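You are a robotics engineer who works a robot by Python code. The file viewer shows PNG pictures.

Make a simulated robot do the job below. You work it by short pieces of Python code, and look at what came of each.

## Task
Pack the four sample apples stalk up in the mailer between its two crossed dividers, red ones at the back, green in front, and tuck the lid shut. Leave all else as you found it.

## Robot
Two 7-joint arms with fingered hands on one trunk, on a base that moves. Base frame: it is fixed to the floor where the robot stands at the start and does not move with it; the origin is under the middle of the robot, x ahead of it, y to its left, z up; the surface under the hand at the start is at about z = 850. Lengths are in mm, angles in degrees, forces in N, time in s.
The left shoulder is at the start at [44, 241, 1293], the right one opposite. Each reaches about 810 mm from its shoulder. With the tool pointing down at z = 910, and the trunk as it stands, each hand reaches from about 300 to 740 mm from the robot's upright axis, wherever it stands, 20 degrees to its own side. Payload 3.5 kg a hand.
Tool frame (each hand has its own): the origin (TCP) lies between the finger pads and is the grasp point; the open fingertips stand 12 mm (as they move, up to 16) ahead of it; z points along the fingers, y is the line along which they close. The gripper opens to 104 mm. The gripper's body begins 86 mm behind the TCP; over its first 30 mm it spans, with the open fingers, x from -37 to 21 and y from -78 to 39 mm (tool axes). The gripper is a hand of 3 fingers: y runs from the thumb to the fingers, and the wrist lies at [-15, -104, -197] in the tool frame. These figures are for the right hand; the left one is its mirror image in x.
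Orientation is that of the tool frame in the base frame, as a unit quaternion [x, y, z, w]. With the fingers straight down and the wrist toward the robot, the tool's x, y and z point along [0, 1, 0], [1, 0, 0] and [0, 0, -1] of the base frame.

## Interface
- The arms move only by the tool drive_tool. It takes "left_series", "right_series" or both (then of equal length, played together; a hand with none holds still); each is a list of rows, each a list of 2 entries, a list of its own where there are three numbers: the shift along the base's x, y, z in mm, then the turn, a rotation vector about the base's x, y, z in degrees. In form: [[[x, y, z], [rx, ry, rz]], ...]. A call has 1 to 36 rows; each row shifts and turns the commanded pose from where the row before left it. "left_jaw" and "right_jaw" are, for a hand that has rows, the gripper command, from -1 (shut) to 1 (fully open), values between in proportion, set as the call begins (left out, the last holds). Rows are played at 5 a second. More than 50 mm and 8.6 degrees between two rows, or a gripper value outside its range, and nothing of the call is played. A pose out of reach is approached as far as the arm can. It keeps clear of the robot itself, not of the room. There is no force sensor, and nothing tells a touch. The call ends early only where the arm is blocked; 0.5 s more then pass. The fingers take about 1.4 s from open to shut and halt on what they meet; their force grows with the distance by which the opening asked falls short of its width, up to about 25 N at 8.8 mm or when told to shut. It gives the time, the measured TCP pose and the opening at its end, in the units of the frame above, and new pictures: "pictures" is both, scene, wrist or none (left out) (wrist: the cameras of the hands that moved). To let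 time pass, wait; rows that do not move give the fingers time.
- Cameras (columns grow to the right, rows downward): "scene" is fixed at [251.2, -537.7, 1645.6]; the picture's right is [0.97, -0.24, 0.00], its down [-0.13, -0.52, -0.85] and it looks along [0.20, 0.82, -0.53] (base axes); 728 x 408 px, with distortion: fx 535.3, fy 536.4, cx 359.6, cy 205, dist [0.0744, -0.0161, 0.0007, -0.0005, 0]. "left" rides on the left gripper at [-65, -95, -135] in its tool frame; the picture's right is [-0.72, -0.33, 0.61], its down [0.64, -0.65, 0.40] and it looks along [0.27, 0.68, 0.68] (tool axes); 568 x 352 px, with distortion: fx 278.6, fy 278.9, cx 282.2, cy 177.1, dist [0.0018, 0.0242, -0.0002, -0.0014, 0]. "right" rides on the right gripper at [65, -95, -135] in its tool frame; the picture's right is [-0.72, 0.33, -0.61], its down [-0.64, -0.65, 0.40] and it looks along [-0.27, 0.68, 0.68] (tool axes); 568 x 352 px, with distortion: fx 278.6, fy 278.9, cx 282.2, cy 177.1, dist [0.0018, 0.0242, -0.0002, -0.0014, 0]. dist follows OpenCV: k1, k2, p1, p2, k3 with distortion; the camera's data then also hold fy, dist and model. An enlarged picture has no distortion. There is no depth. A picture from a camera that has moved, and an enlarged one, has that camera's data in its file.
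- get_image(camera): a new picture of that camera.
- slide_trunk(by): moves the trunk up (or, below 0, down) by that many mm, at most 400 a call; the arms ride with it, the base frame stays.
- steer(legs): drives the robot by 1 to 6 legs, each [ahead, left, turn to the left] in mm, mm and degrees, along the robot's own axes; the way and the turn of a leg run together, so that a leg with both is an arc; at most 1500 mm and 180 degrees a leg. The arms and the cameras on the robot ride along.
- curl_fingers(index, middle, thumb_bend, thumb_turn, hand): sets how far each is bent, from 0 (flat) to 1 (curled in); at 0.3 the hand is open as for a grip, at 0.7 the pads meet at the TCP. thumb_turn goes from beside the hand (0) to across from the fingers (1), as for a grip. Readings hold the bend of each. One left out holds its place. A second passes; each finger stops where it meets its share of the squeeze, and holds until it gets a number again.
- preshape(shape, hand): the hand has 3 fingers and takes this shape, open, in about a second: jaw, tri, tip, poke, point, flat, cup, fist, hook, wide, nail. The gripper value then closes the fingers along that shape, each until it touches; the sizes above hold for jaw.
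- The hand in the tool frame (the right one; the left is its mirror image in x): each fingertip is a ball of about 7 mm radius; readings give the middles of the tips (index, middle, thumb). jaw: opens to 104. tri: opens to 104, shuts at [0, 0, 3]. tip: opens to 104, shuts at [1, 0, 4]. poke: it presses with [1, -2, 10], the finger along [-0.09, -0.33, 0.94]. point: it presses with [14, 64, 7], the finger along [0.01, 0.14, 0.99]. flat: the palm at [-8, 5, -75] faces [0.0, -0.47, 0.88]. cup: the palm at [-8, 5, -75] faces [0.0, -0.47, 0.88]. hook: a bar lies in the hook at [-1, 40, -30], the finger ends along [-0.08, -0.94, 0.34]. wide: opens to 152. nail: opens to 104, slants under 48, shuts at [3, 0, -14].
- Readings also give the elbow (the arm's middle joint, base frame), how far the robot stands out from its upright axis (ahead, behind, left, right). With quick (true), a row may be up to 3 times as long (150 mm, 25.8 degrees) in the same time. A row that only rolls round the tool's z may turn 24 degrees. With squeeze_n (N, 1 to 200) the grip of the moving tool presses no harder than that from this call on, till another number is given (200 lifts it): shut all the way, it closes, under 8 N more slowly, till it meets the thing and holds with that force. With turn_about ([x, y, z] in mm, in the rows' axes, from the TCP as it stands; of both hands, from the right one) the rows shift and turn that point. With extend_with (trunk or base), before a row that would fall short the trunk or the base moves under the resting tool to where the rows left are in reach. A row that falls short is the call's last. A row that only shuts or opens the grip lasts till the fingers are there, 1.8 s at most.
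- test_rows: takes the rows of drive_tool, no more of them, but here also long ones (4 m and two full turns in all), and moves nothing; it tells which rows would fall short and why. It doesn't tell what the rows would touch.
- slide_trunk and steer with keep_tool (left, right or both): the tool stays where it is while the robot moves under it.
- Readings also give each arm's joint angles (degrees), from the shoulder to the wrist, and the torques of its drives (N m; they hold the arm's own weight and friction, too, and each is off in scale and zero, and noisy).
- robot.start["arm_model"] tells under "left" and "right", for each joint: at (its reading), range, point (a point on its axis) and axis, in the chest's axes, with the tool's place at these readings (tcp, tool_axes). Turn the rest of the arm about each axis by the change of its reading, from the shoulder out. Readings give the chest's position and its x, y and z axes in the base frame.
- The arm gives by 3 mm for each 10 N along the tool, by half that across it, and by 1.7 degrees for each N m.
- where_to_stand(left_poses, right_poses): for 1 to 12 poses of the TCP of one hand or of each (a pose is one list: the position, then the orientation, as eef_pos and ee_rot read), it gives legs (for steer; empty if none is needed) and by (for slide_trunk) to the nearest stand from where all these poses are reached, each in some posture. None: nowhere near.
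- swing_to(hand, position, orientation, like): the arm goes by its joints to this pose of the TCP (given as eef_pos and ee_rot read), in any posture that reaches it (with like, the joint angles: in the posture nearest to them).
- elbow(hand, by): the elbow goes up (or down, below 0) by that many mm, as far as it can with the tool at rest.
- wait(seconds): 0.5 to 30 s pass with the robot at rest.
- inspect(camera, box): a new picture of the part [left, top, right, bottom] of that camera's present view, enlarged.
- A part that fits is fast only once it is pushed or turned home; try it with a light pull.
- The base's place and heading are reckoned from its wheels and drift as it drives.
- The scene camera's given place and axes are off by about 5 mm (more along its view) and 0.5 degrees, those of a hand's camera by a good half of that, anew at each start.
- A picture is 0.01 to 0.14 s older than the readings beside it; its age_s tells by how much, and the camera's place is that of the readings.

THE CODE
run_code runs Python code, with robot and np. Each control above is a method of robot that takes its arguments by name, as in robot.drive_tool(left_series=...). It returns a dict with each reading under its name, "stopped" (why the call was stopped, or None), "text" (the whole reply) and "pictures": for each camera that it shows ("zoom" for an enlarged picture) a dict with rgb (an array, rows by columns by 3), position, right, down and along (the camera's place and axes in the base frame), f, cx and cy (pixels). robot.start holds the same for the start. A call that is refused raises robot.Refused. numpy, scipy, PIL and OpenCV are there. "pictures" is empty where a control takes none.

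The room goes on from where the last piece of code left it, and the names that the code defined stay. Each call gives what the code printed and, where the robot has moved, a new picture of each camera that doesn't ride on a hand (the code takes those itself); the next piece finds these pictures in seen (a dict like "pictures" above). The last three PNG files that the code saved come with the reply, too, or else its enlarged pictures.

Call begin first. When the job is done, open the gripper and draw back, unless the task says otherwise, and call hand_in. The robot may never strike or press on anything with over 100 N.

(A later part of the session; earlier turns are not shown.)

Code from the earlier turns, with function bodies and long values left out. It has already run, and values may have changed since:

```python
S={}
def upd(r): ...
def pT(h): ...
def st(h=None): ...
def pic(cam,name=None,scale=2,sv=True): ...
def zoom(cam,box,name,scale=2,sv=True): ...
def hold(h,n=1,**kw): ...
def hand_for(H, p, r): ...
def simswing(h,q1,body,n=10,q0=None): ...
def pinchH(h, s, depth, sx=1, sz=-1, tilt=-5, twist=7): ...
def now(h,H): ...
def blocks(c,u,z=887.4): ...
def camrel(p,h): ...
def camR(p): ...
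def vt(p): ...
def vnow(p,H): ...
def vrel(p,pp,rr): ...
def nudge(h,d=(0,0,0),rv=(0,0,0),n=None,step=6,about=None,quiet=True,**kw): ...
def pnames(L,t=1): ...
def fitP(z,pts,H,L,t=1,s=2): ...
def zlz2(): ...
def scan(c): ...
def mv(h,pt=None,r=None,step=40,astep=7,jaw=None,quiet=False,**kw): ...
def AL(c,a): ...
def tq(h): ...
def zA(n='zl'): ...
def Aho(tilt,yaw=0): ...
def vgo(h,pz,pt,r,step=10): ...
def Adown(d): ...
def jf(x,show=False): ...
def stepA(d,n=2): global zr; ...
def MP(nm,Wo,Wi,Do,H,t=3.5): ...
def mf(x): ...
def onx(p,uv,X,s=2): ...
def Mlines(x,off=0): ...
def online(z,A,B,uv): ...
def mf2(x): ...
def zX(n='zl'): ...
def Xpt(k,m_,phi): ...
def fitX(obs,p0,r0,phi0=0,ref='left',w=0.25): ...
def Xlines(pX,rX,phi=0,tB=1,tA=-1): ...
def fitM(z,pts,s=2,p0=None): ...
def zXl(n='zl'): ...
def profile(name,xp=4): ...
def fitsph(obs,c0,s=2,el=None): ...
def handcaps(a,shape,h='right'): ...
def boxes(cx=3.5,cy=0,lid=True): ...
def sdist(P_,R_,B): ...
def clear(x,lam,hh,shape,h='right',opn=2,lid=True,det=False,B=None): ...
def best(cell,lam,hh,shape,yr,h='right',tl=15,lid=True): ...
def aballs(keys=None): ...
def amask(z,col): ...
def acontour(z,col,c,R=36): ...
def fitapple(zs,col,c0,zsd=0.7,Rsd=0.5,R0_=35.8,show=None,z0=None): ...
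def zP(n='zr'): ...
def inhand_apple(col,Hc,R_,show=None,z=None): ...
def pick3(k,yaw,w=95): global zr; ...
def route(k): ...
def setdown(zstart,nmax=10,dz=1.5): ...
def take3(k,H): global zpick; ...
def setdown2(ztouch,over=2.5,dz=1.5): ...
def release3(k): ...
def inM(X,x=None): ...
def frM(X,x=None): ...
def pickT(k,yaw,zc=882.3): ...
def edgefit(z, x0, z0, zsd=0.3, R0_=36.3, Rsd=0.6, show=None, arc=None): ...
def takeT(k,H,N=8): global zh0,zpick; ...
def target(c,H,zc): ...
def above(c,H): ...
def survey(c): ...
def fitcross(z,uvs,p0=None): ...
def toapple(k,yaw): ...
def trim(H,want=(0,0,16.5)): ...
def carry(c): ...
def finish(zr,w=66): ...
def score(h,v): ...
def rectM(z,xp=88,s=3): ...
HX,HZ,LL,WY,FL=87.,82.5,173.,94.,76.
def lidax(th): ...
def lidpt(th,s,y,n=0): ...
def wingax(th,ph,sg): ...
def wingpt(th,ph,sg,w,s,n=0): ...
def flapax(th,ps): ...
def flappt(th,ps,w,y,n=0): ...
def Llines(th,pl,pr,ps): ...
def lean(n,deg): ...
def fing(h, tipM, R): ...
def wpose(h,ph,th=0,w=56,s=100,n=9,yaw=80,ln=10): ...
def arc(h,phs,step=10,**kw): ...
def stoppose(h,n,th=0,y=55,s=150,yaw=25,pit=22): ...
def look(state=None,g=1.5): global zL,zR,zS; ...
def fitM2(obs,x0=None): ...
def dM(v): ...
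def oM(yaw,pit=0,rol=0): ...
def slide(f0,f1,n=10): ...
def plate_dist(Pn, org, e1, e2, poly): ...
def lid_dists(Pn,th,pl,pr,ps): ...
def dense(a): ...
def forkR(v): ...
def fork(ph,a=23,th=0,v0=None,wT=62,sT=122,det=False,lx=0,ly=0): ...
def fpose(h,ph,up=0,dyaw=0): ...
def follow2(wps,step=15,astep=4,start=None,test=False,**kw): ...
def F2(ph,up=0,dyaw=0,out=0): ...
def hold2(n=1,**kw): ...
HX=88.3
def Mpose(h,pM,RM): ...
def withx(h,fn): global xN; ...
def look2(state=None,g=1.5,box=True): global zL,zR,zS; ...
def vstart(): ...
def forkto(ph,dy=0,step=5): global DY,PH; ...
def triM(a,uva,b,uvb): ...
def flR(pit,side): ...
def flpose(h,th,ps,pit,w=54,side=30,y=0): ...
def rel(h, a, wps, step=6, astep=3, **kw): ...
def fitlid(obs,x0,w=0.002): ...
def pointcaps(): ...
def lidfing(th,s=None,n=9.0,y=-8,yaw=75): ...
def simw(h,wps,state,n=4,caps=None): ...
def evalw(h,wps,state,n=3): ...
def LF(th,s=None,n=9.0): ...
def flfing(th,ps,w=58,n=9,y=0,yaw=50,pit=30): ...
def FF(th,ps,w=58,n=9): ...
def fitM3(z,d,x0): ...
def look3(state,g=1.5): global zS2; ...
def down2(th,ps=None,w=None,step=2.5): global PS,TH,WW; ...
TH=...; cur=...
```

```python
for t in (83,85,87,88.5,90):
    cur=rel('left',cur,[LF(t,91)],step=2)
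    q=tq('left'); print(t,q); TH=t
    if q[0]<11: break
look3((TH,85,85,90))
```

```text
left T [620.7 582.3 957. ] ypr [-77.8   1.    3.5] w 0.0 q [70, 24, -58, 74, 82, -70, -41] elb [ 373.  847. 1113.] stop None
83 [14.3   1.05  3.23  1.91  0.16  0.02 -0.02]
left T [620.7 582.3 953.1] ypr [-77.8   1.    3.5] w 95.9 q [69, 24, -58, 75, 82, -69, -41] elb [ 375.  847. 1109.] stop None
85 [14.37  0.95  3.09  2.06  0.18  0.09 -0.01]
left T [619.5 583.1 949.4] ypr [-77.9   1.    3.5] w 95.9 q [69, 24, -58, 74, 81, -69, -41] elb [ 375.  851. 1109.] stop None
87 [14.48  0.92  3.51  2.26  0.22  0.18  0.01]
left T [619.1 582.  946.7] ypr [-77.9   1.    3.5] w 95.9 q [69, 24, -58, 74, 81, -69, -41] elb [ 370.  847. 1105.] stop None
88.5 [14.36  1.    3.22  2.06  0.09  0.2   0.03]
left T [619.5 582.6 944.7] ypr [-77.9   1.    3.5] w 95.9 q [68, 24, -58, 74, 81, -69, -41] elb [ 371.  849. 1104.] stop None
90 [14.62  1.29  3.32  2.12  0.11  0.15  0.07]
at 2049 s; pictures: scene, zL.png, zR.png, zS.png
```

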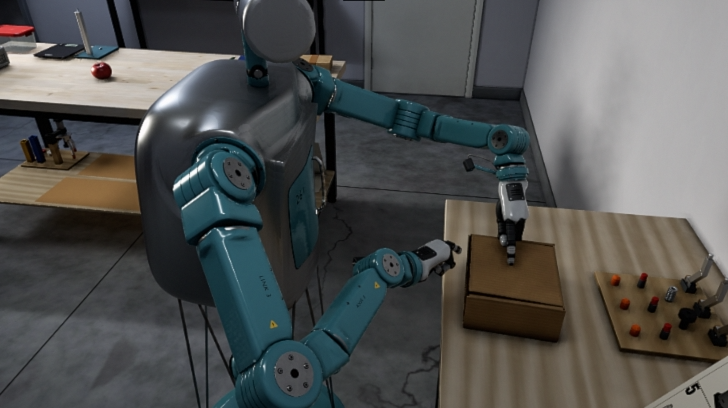

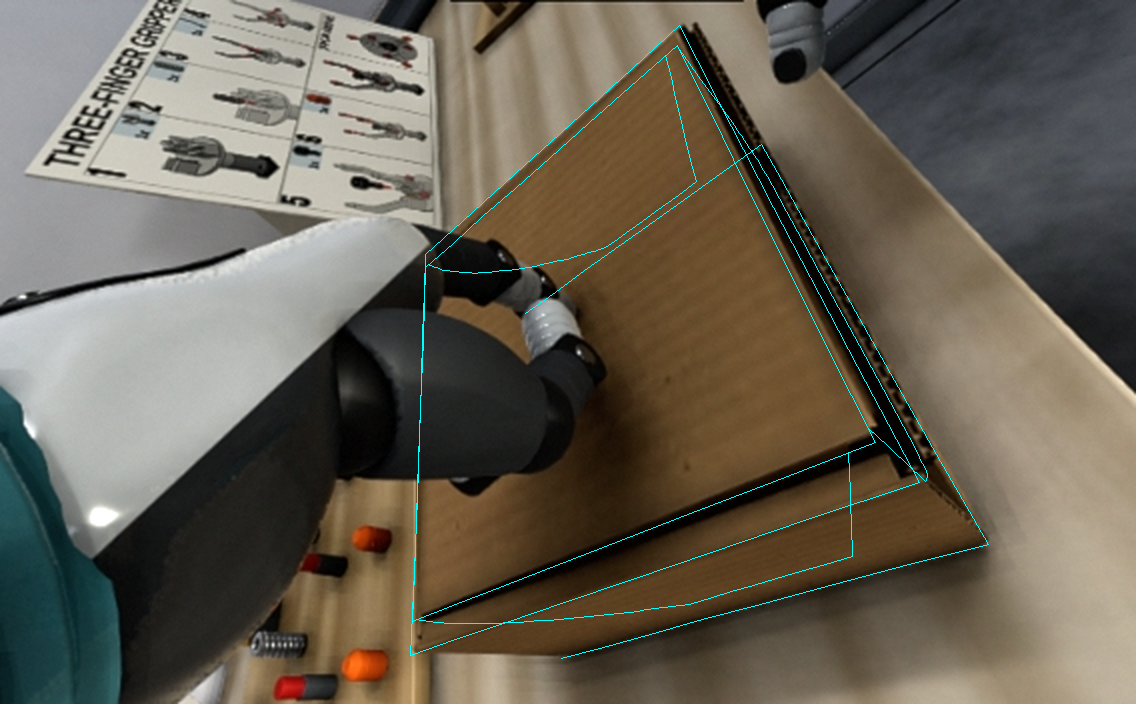

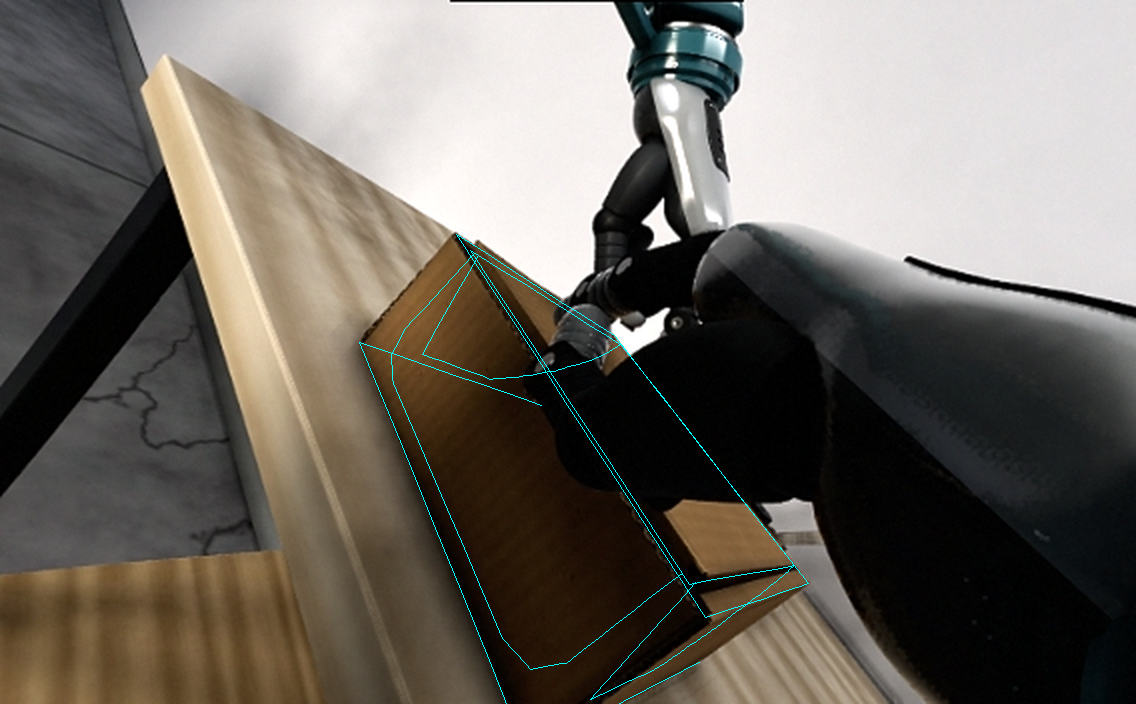

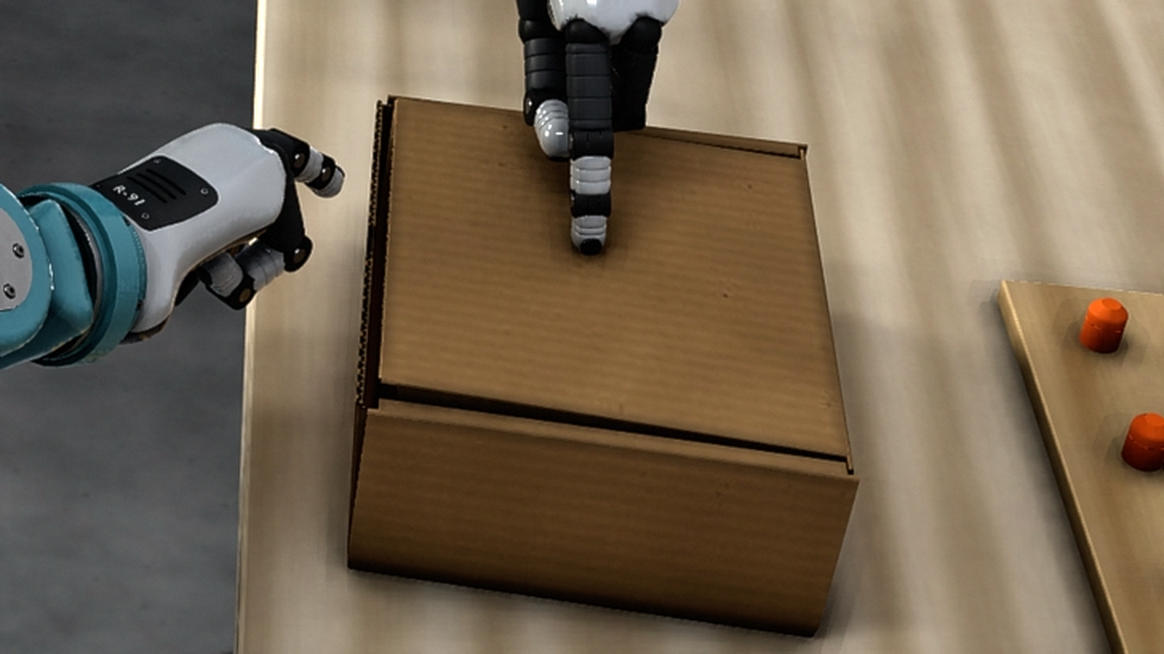

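```python
for t in (91,92,93):
    cur=rel('left',cur,[LF(t,91)],step=2)
    q=tq('left'); print(t,q); TH=t
    if q[0]<11.5: break
look3((90,85,85,90))
```

```text
left T [619.6 582.8 943.6] ypr [-77.9   1.    3.5] w 95.9 q [68, 24, -58, 74, 81, -68, -42] elb [ 371.  849. 1104.] stop None
91 [14.54  1.04  3.26  2.22  0.18  0.16  0.  ]
left T [619.  583.  942.6] ypr [-77.8   1.    3.5] w 0.2 q [68, 24, -58, 74, 81, -68, -41] elb [ 371.  846. 1103.] stop None
92 [14.31  1.62  3.25  2.46  0.28  0.08  0.09]
left T [618.6 583.3 940.5] ypr [-77.9   1.    3.5] w 96.0 q [68, 24, -58, 74, 81, -68, -42] elb [ 371.  847. 1104.] stop None
93 [14.3   0.73  3.38  2.15  0.25  0.2   0.  ]
at 2051 s; pictures: scene, zL.png, zR.png, zS.png
```

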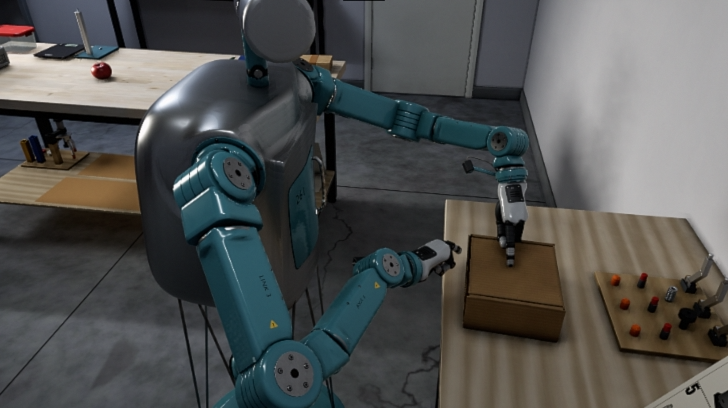

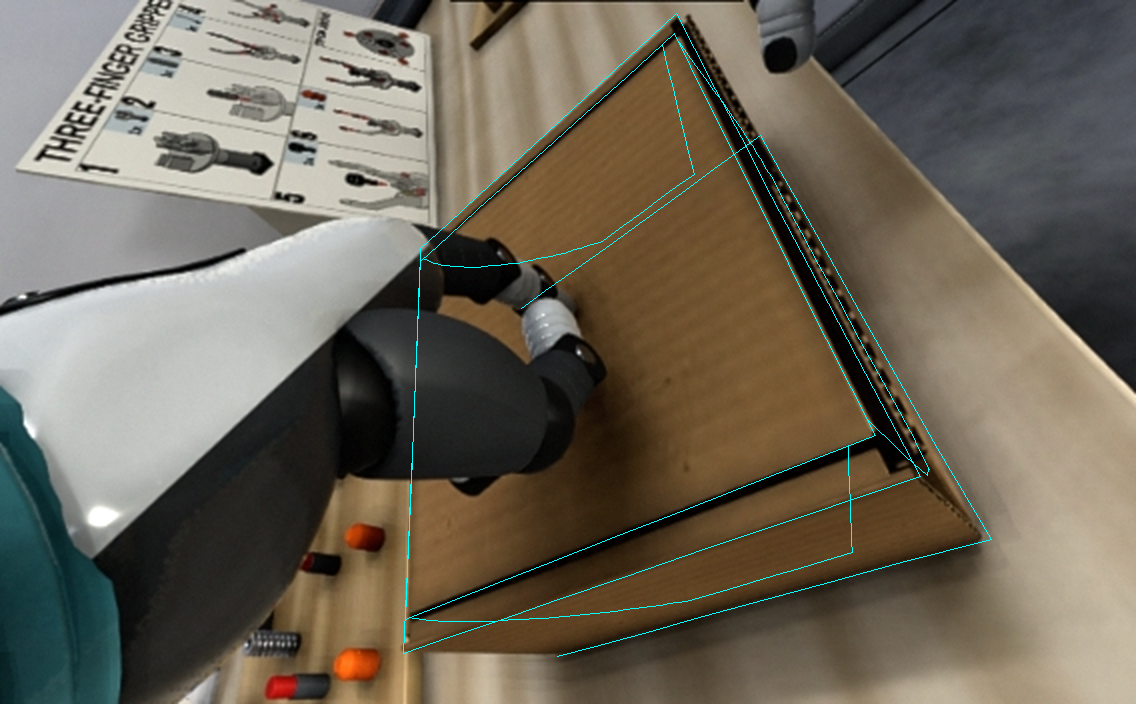

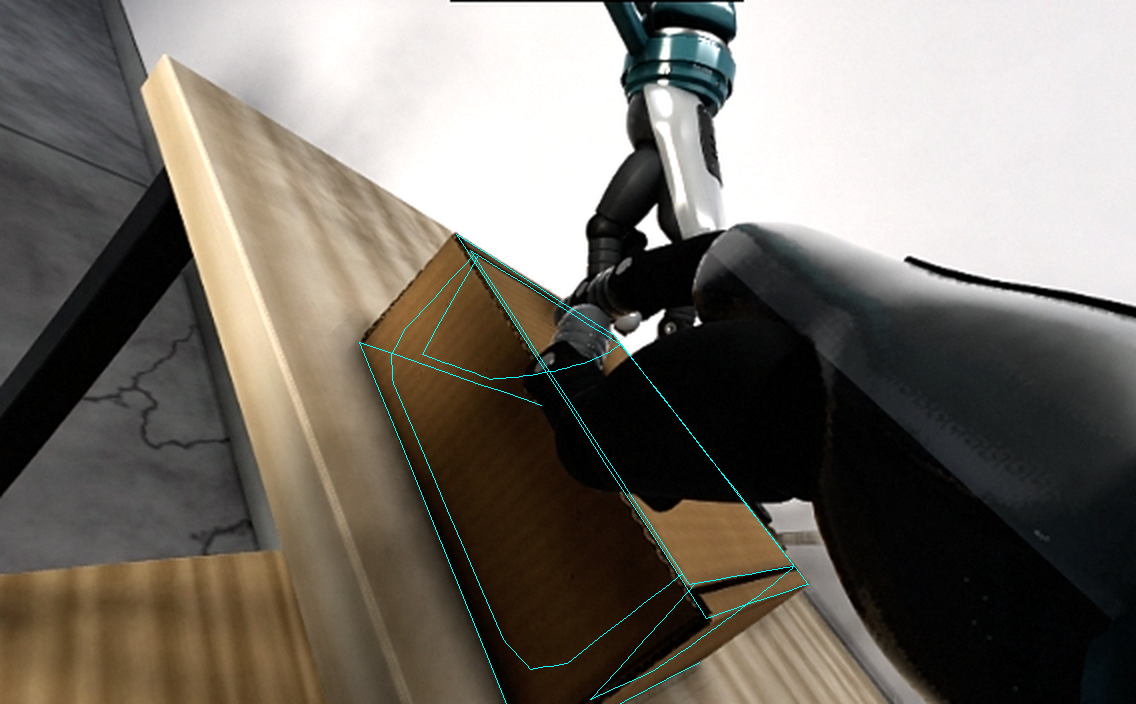

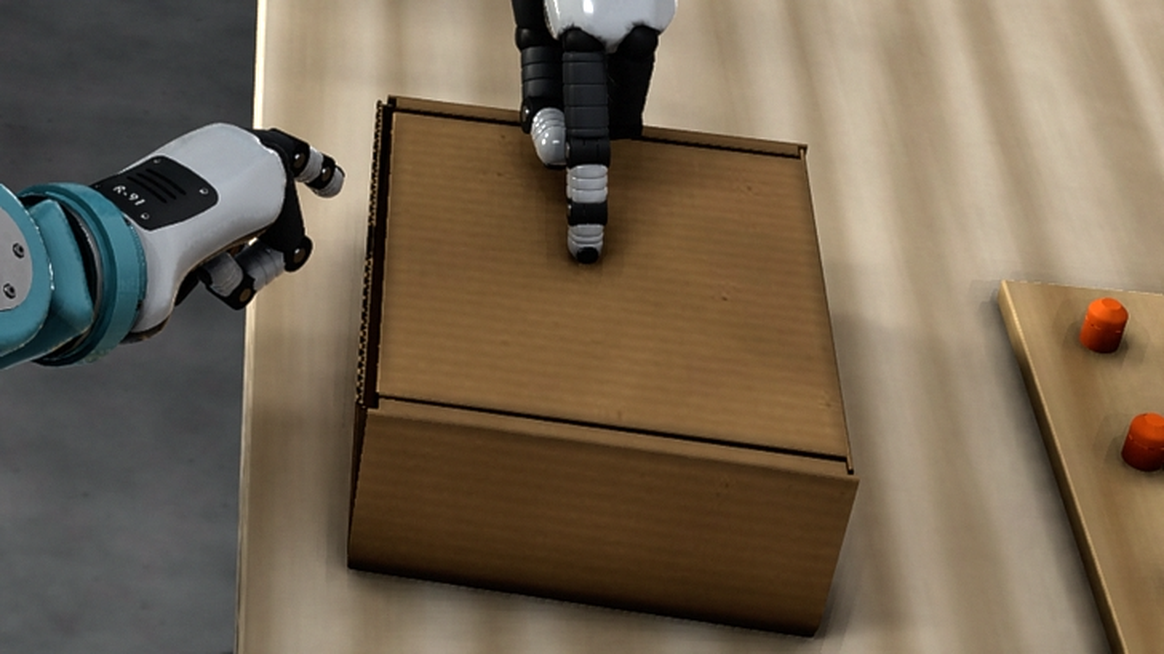

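```python
zA=zS2
for t in (94,95):
    cur=rel('left',cur,[LF(t,91)],step=2)
    q=tq('left'); print(t,q); TH=t
    if q[0]<12: break
look3((90,85,85,90))
```

```text
left T [619.2 583.2 938.5] ypr [-77.9   1.    3.5] w 0.0 q [68, 24, -58, 74, 81, -68, -42] elb [ 371.  847. 1104.] stop None
94 [14.26  0.91  3.07  2.44  0.19  0.11  0.01]
left T [619.2 583.  938.1] ypr [-77.9   1.    3.5] w 0.0 q [68, 24, -58, 74, 81, -68, -42] elb [ 370.  849. 1101.] stop None
95 [13.28  1.13  3.01  1.83  0.19  0.06  0.01]
at 2052 s; pictures: scene, zL.png, zR.png, zS.png
```

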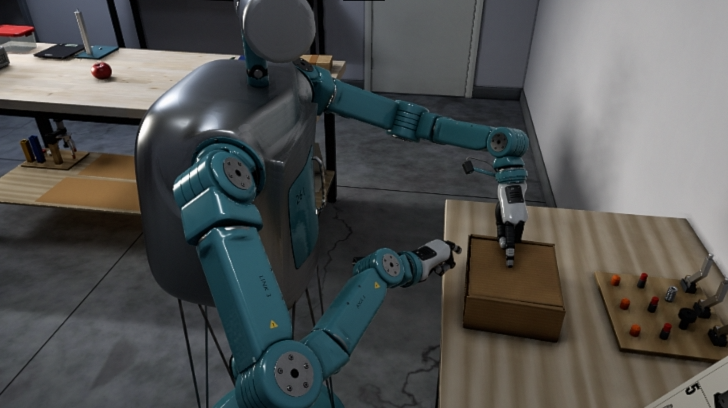

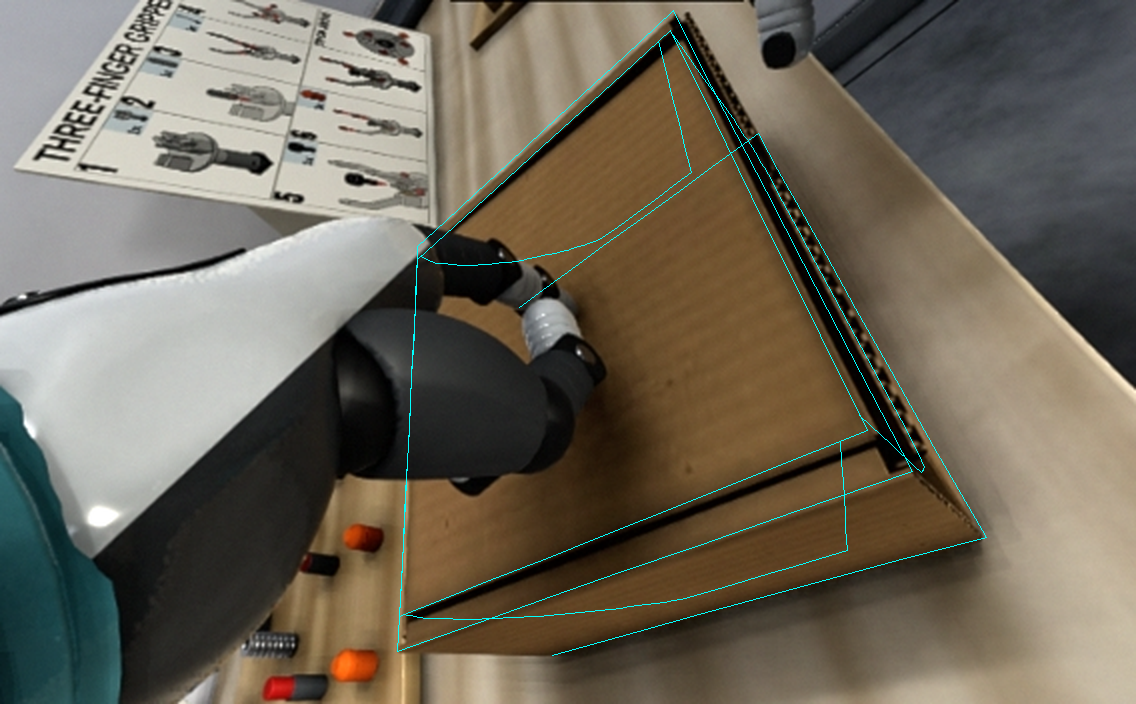

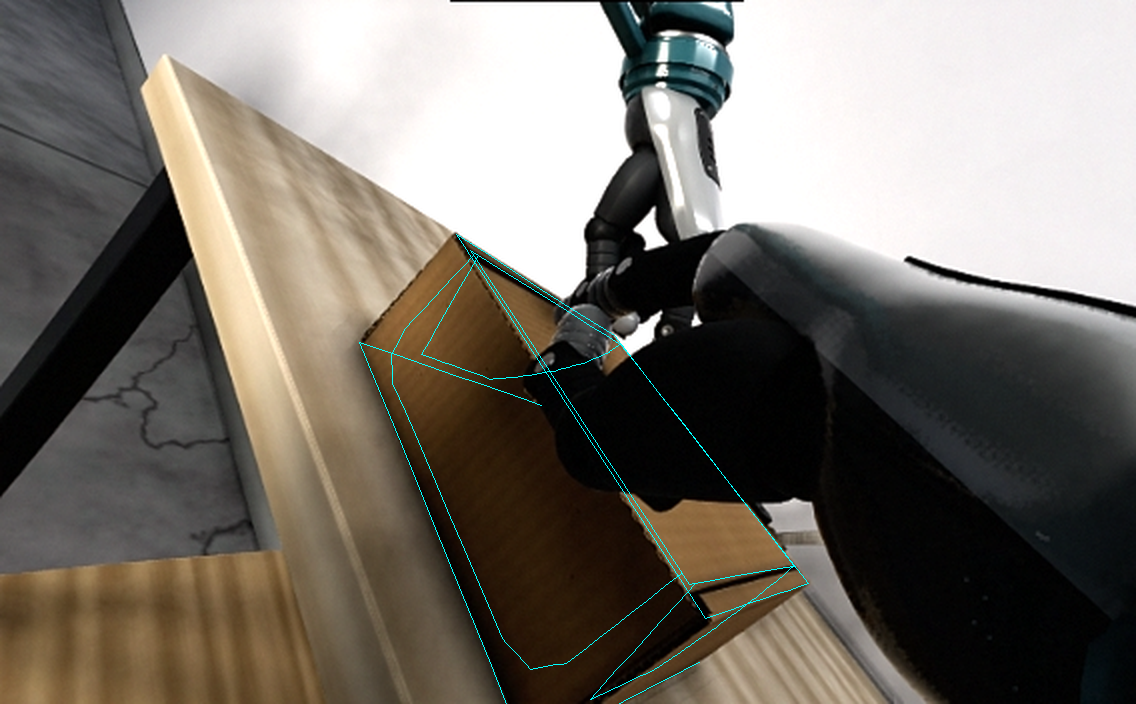

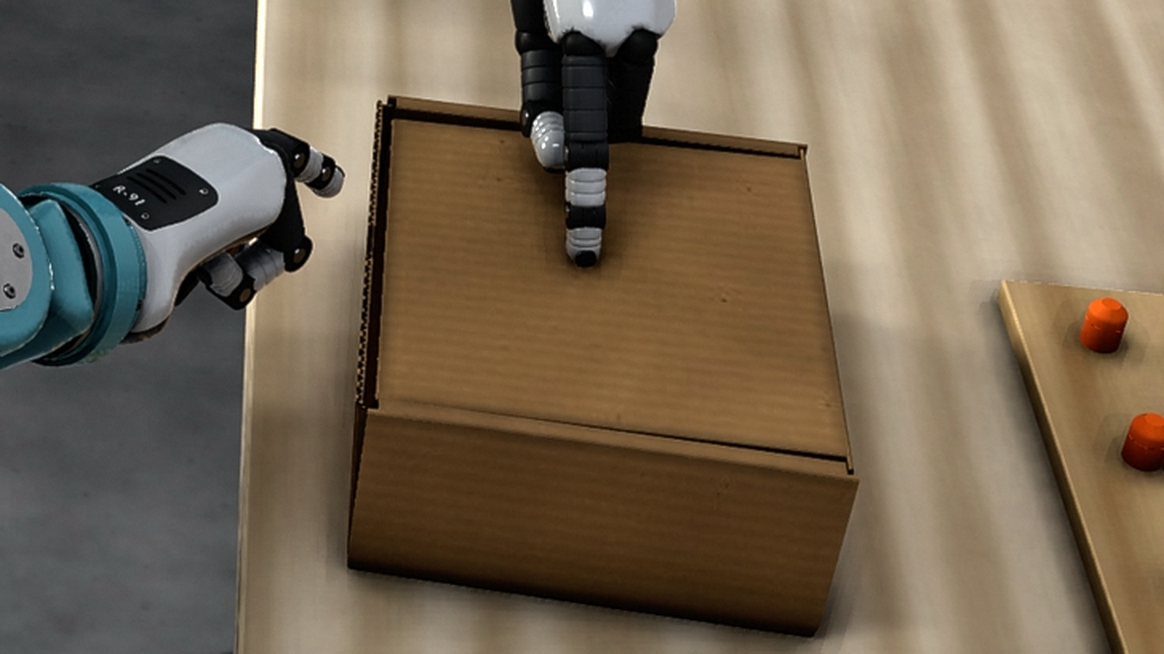

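```python
upd(robot.wait(seconds=2))
nudge('left',[0,0,10],step=2)
print(tq('left'))
upd(robot.wait(seconds=2))
look3((90,85,85,90))
```

```text
[15.99  1.78  4.06  2.67  0.3   0.31  0.11]
at 2058 s; pictures: scene, zL.png, zR.png, zS.png
```

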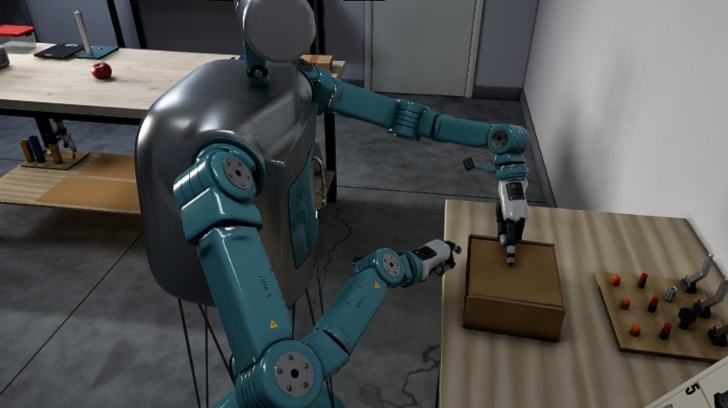

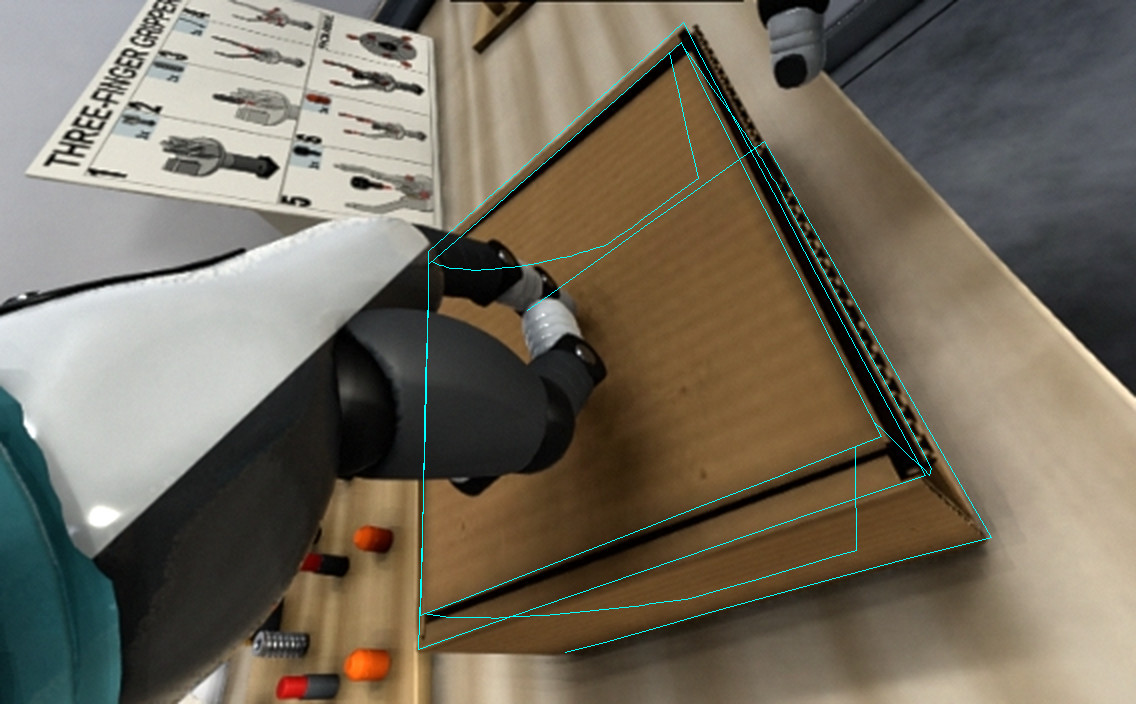

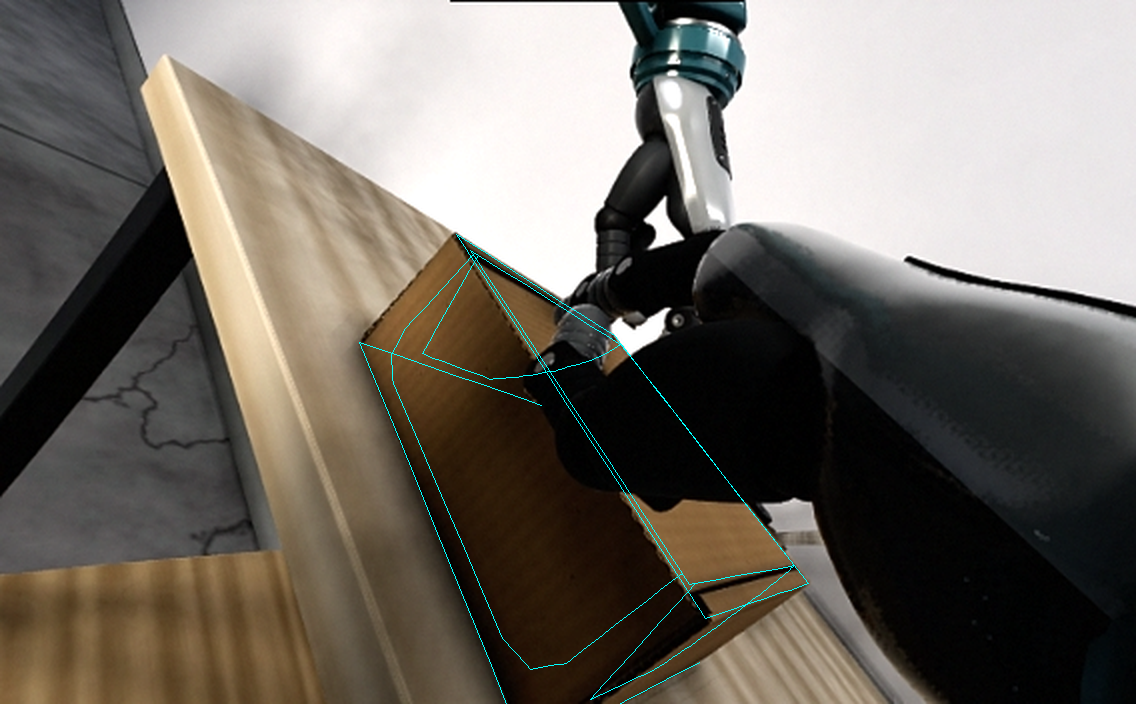

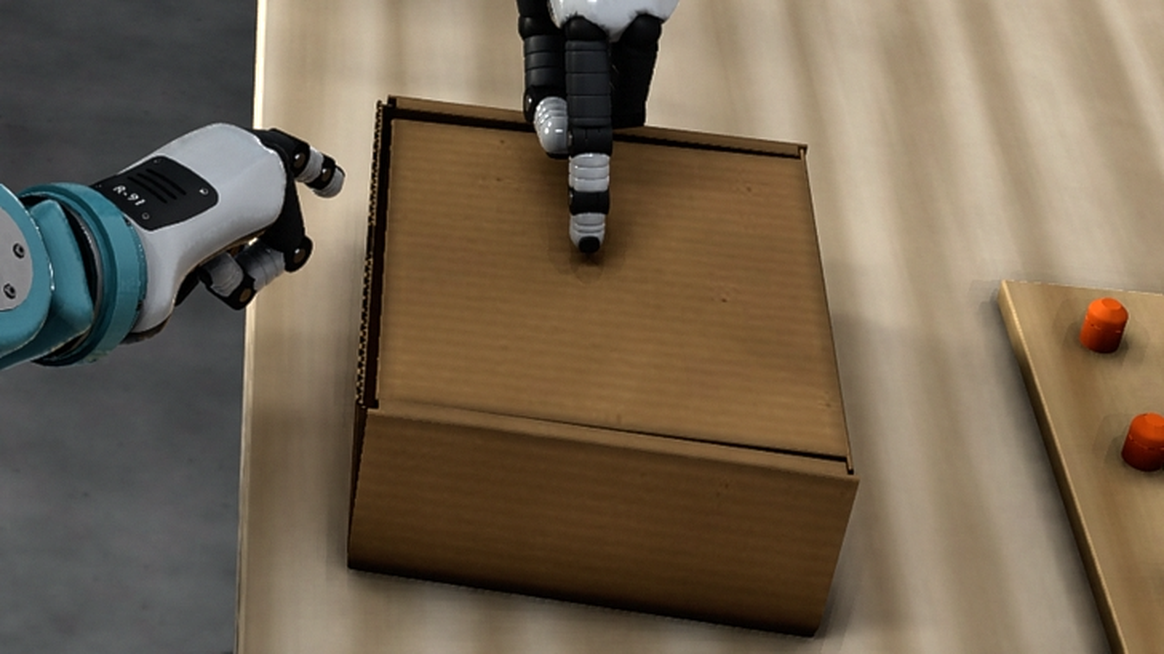

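```python
zA=zS2
nudge('left',[0,0,90],step=15)
nudge('right',[-25,-40,60],step=15)
st('left'); st('right')
upd(robot.wait(seconds=30))
look3(None)
print(S['text'] if 'text' in S else '')
```

```text
left T [ 618.5  583.5 1037.2] ypr [-78.    0.7   3.6] w 0.2 q [77, 24, -55, 77, 84, -78, -35] elb [ 386.  848. 1146.] stop None
right T [458.4 425.  992.6] ypr [46.8 30.3 -0.3] w 0.0 q [49, 60, -68, 140, 15, -38, 50] elb [ 241.   15. 1105.] stop None
at 2091 s; pictures: scene, zL.png, zR.png, zS.png
```

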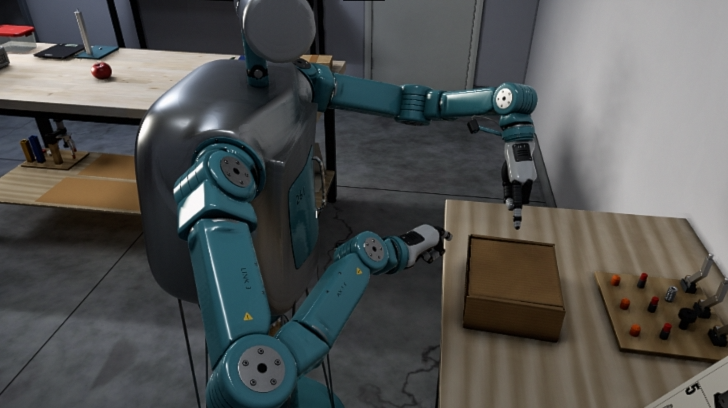

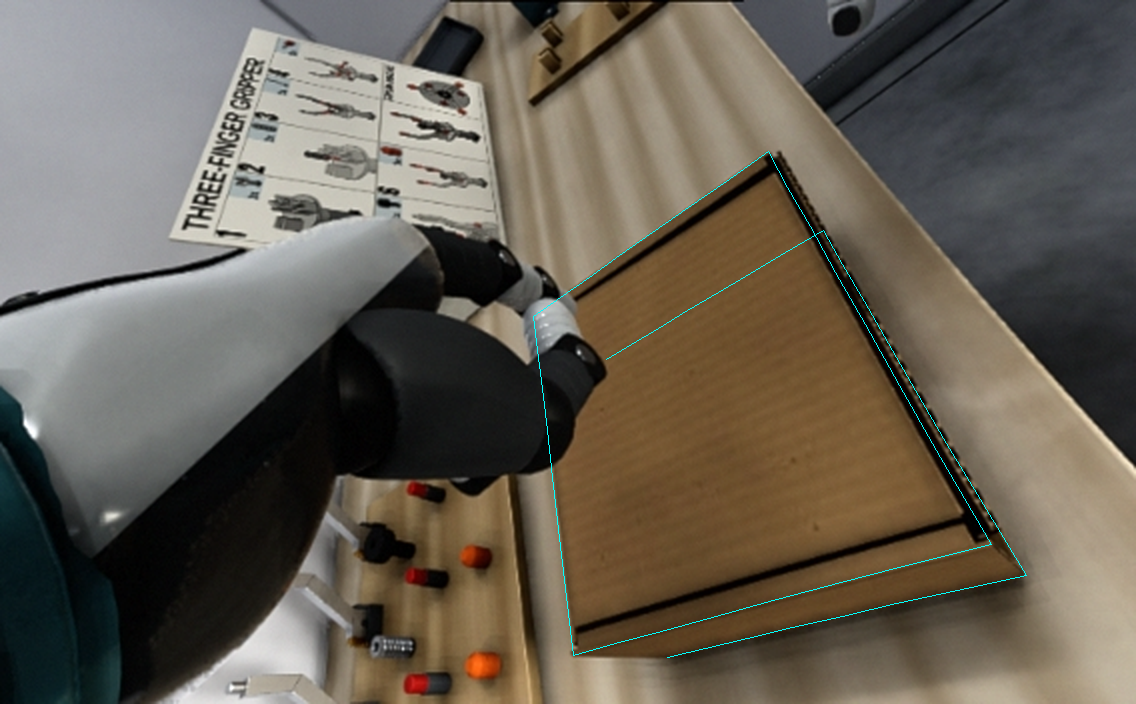

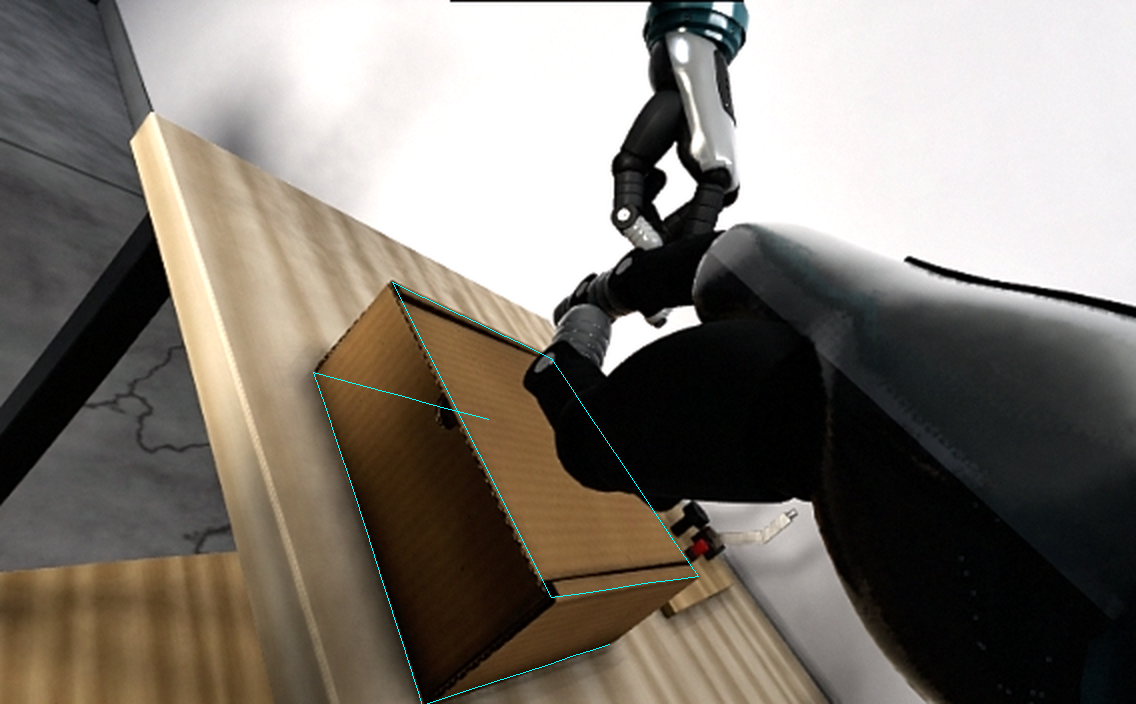

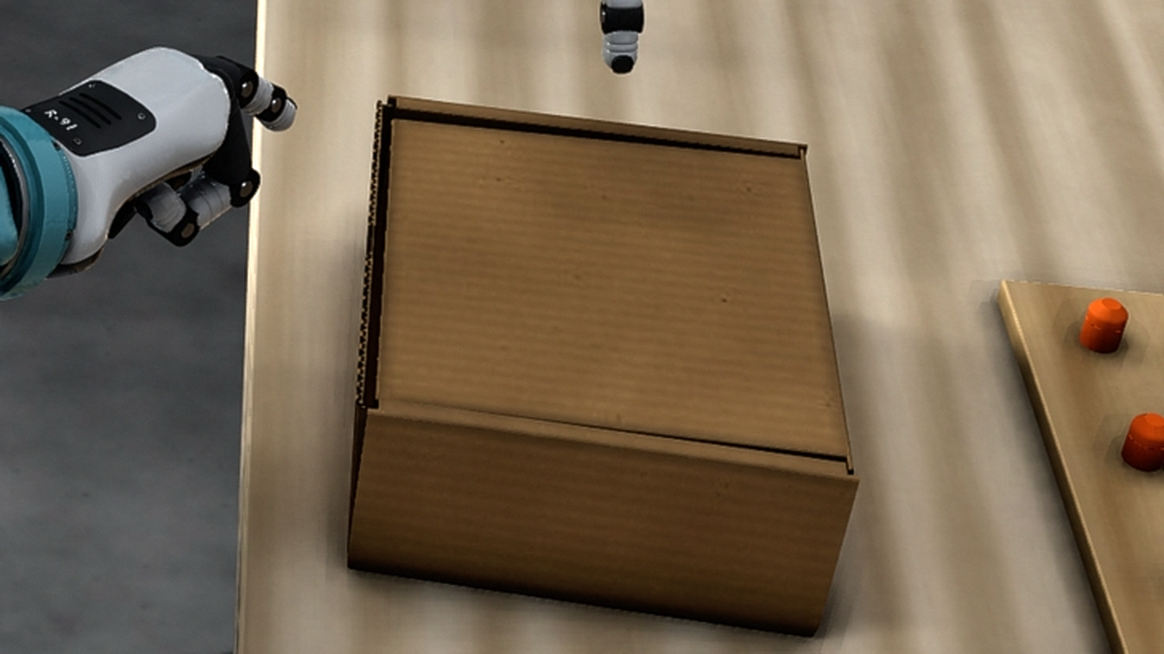

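```python
nudge('left',[0,20,50],step=15)
nudge('right',[0,-60,50],step=15)
upd(robot.preshape(shape='jaw',hand='left')); upd(robot.preshape(shape='jaw',hand='right'))
hold('left',2,left_jaw=1); hold('right',2,right_jaw=1)
st('left'); st('right')
from PIL import Image
a=robot.start['pictures']['scene']['rgb']; b=robot.get_image(camera='scene')['pictures']['scene']['rgb']
Image.fromarray(np.vstack([a,b]).astype('uint8')).resize((1092,1224)).save('cmp.png')
zL=pic('left','zL'); zR=pic('right','zR')
```

```text
left T [ 618.9  602.  1085.8] ypr [-78.    0.7   3.6] w 95.8 q [82, 26, -54, 77, 88, -82, -34] elb [ 389.  856. 1172.] stop None
right T [ 458.   366.7 1042.5] ypr [46.8 30.3 -0.3] w 101.8 q [58, 77, -66, 144, 34, -28, 44] elb [ 197.  -21. 1177.] stop None
at 2099 s; pictures: scene, cmp.png, zL.png, zR.png
```

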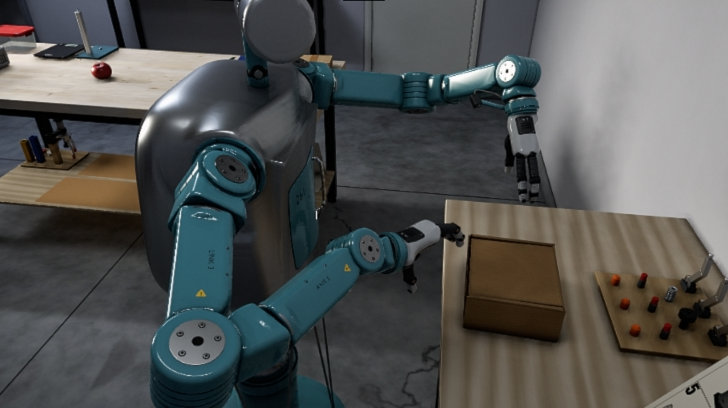

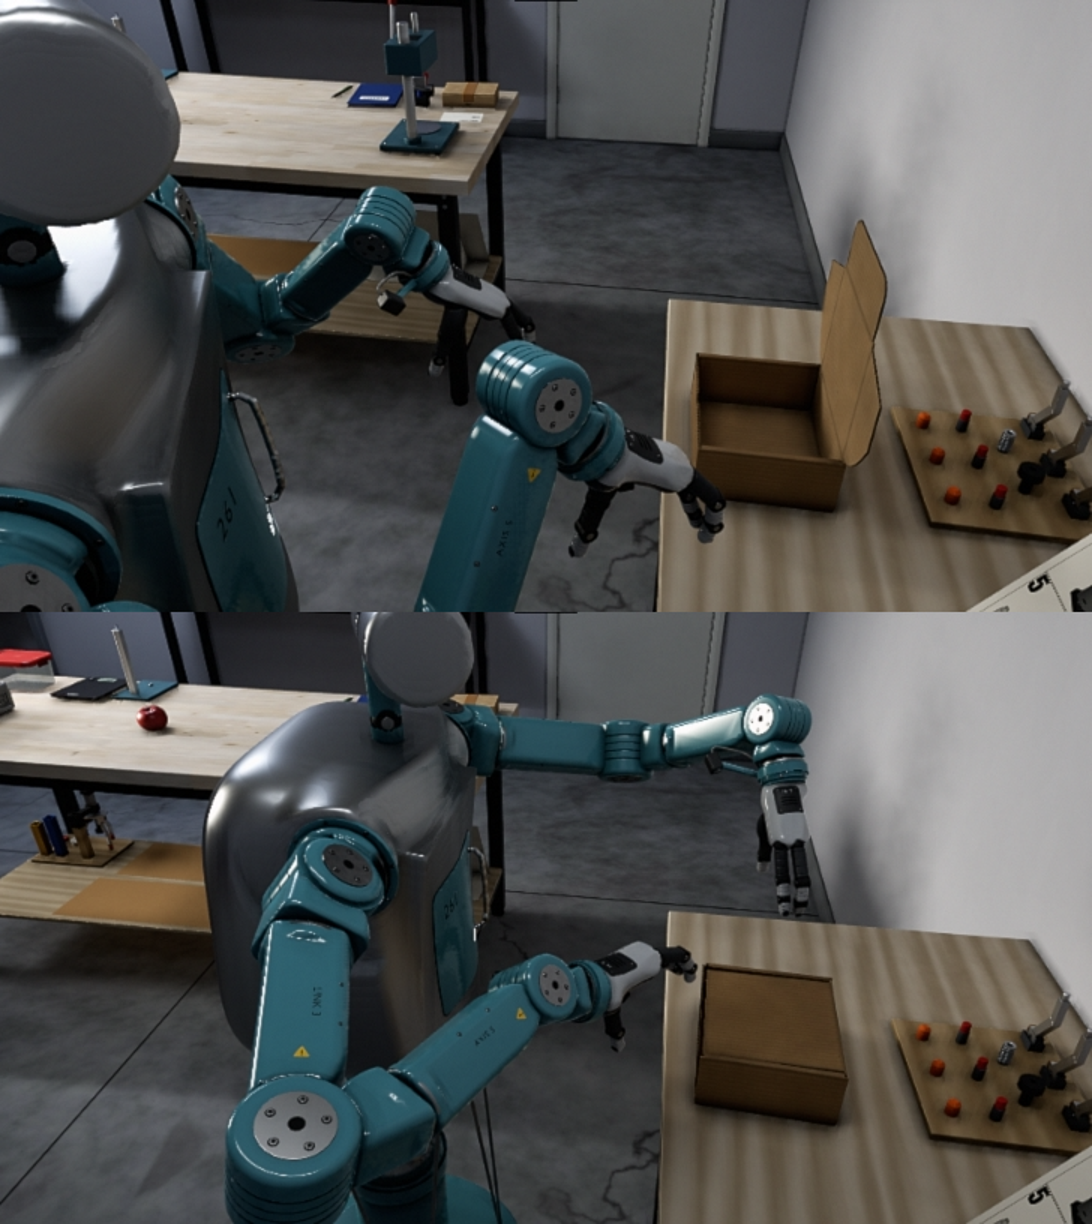

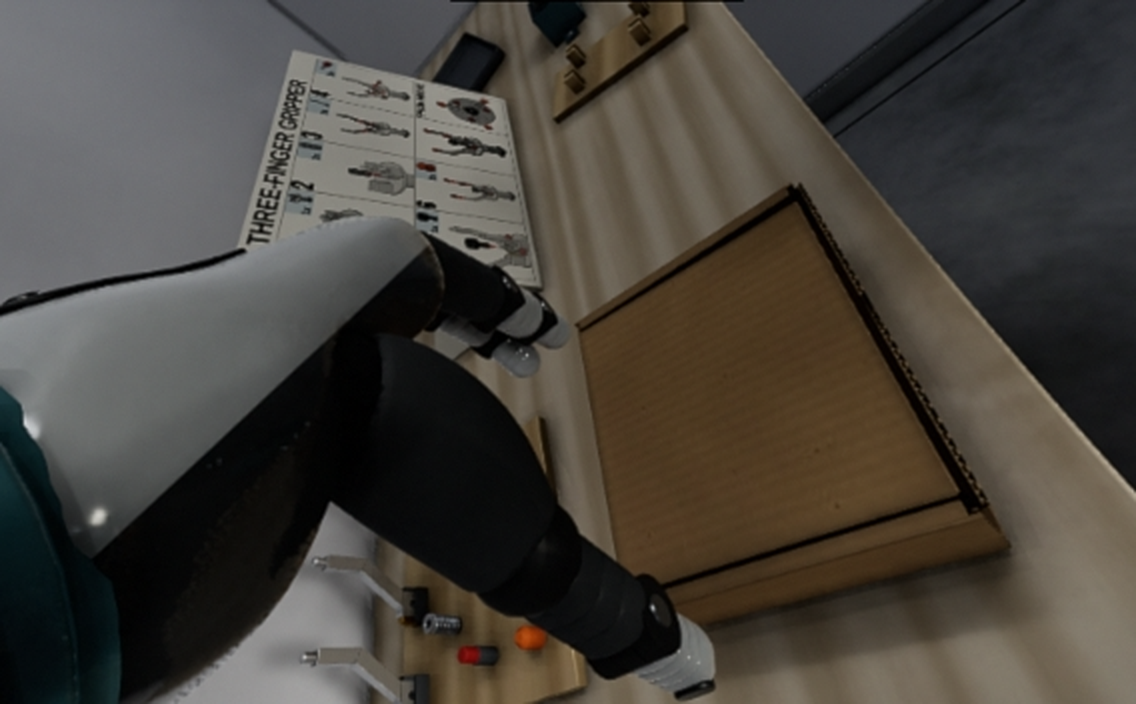

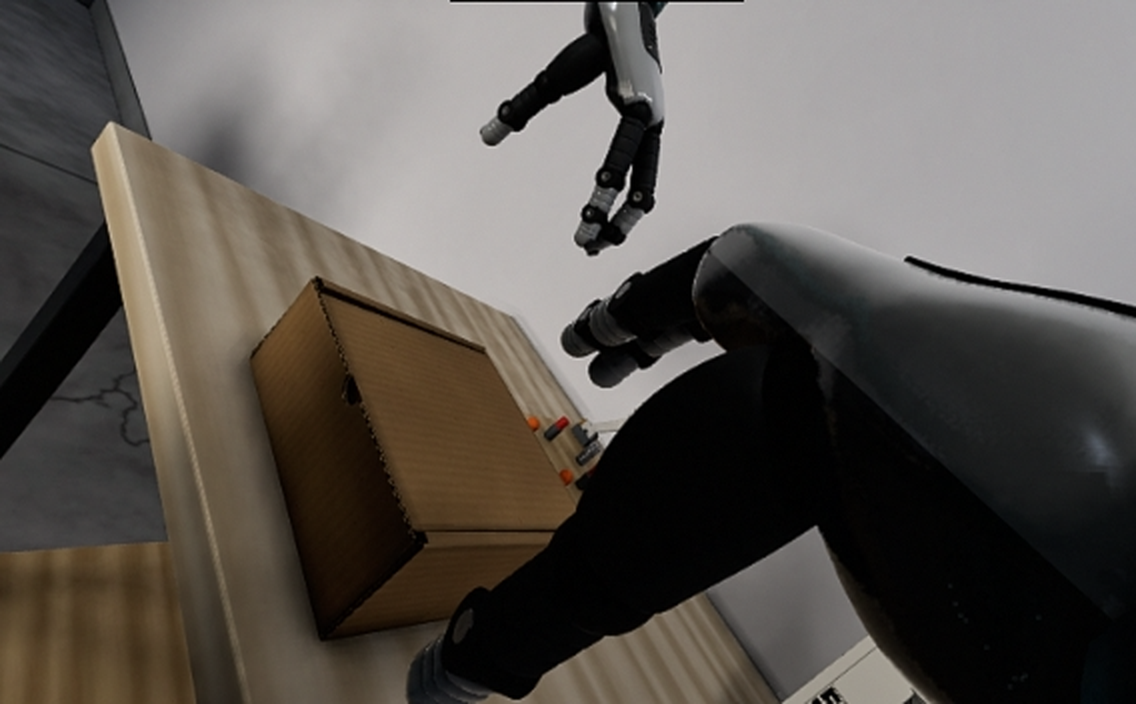

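```python
nudge('left',[-60,0,20],step=20)
r=upd(robot.steer(legs=[[-100,0,0]])); print(r['stopped'])
st('left'); st('right')
zL=pic('left','zL')
z1=zoom('left',[170,0,400,140],'z1')
z2=zoom('scene',[440,215,580,345],'z2')
```

```text
None
left T [ 459.3  601.9 1106.3] ypr [-78.    0.7   3.7] w 95.8 q [80, 33, -52, 95, 89, -84, -22] elb [ 276.  887. 1168.] stop None
right T [ 357.5  366.  1041.7] ypr [46.7 30.5 -0.3] w 101.8 q [58, 77, -66, 144, 34, -28, 43] elb [ 100.  -25. 1174.] stop None
at 2106 s; pictures: scene, zL.png, z1.png, z2.png
```

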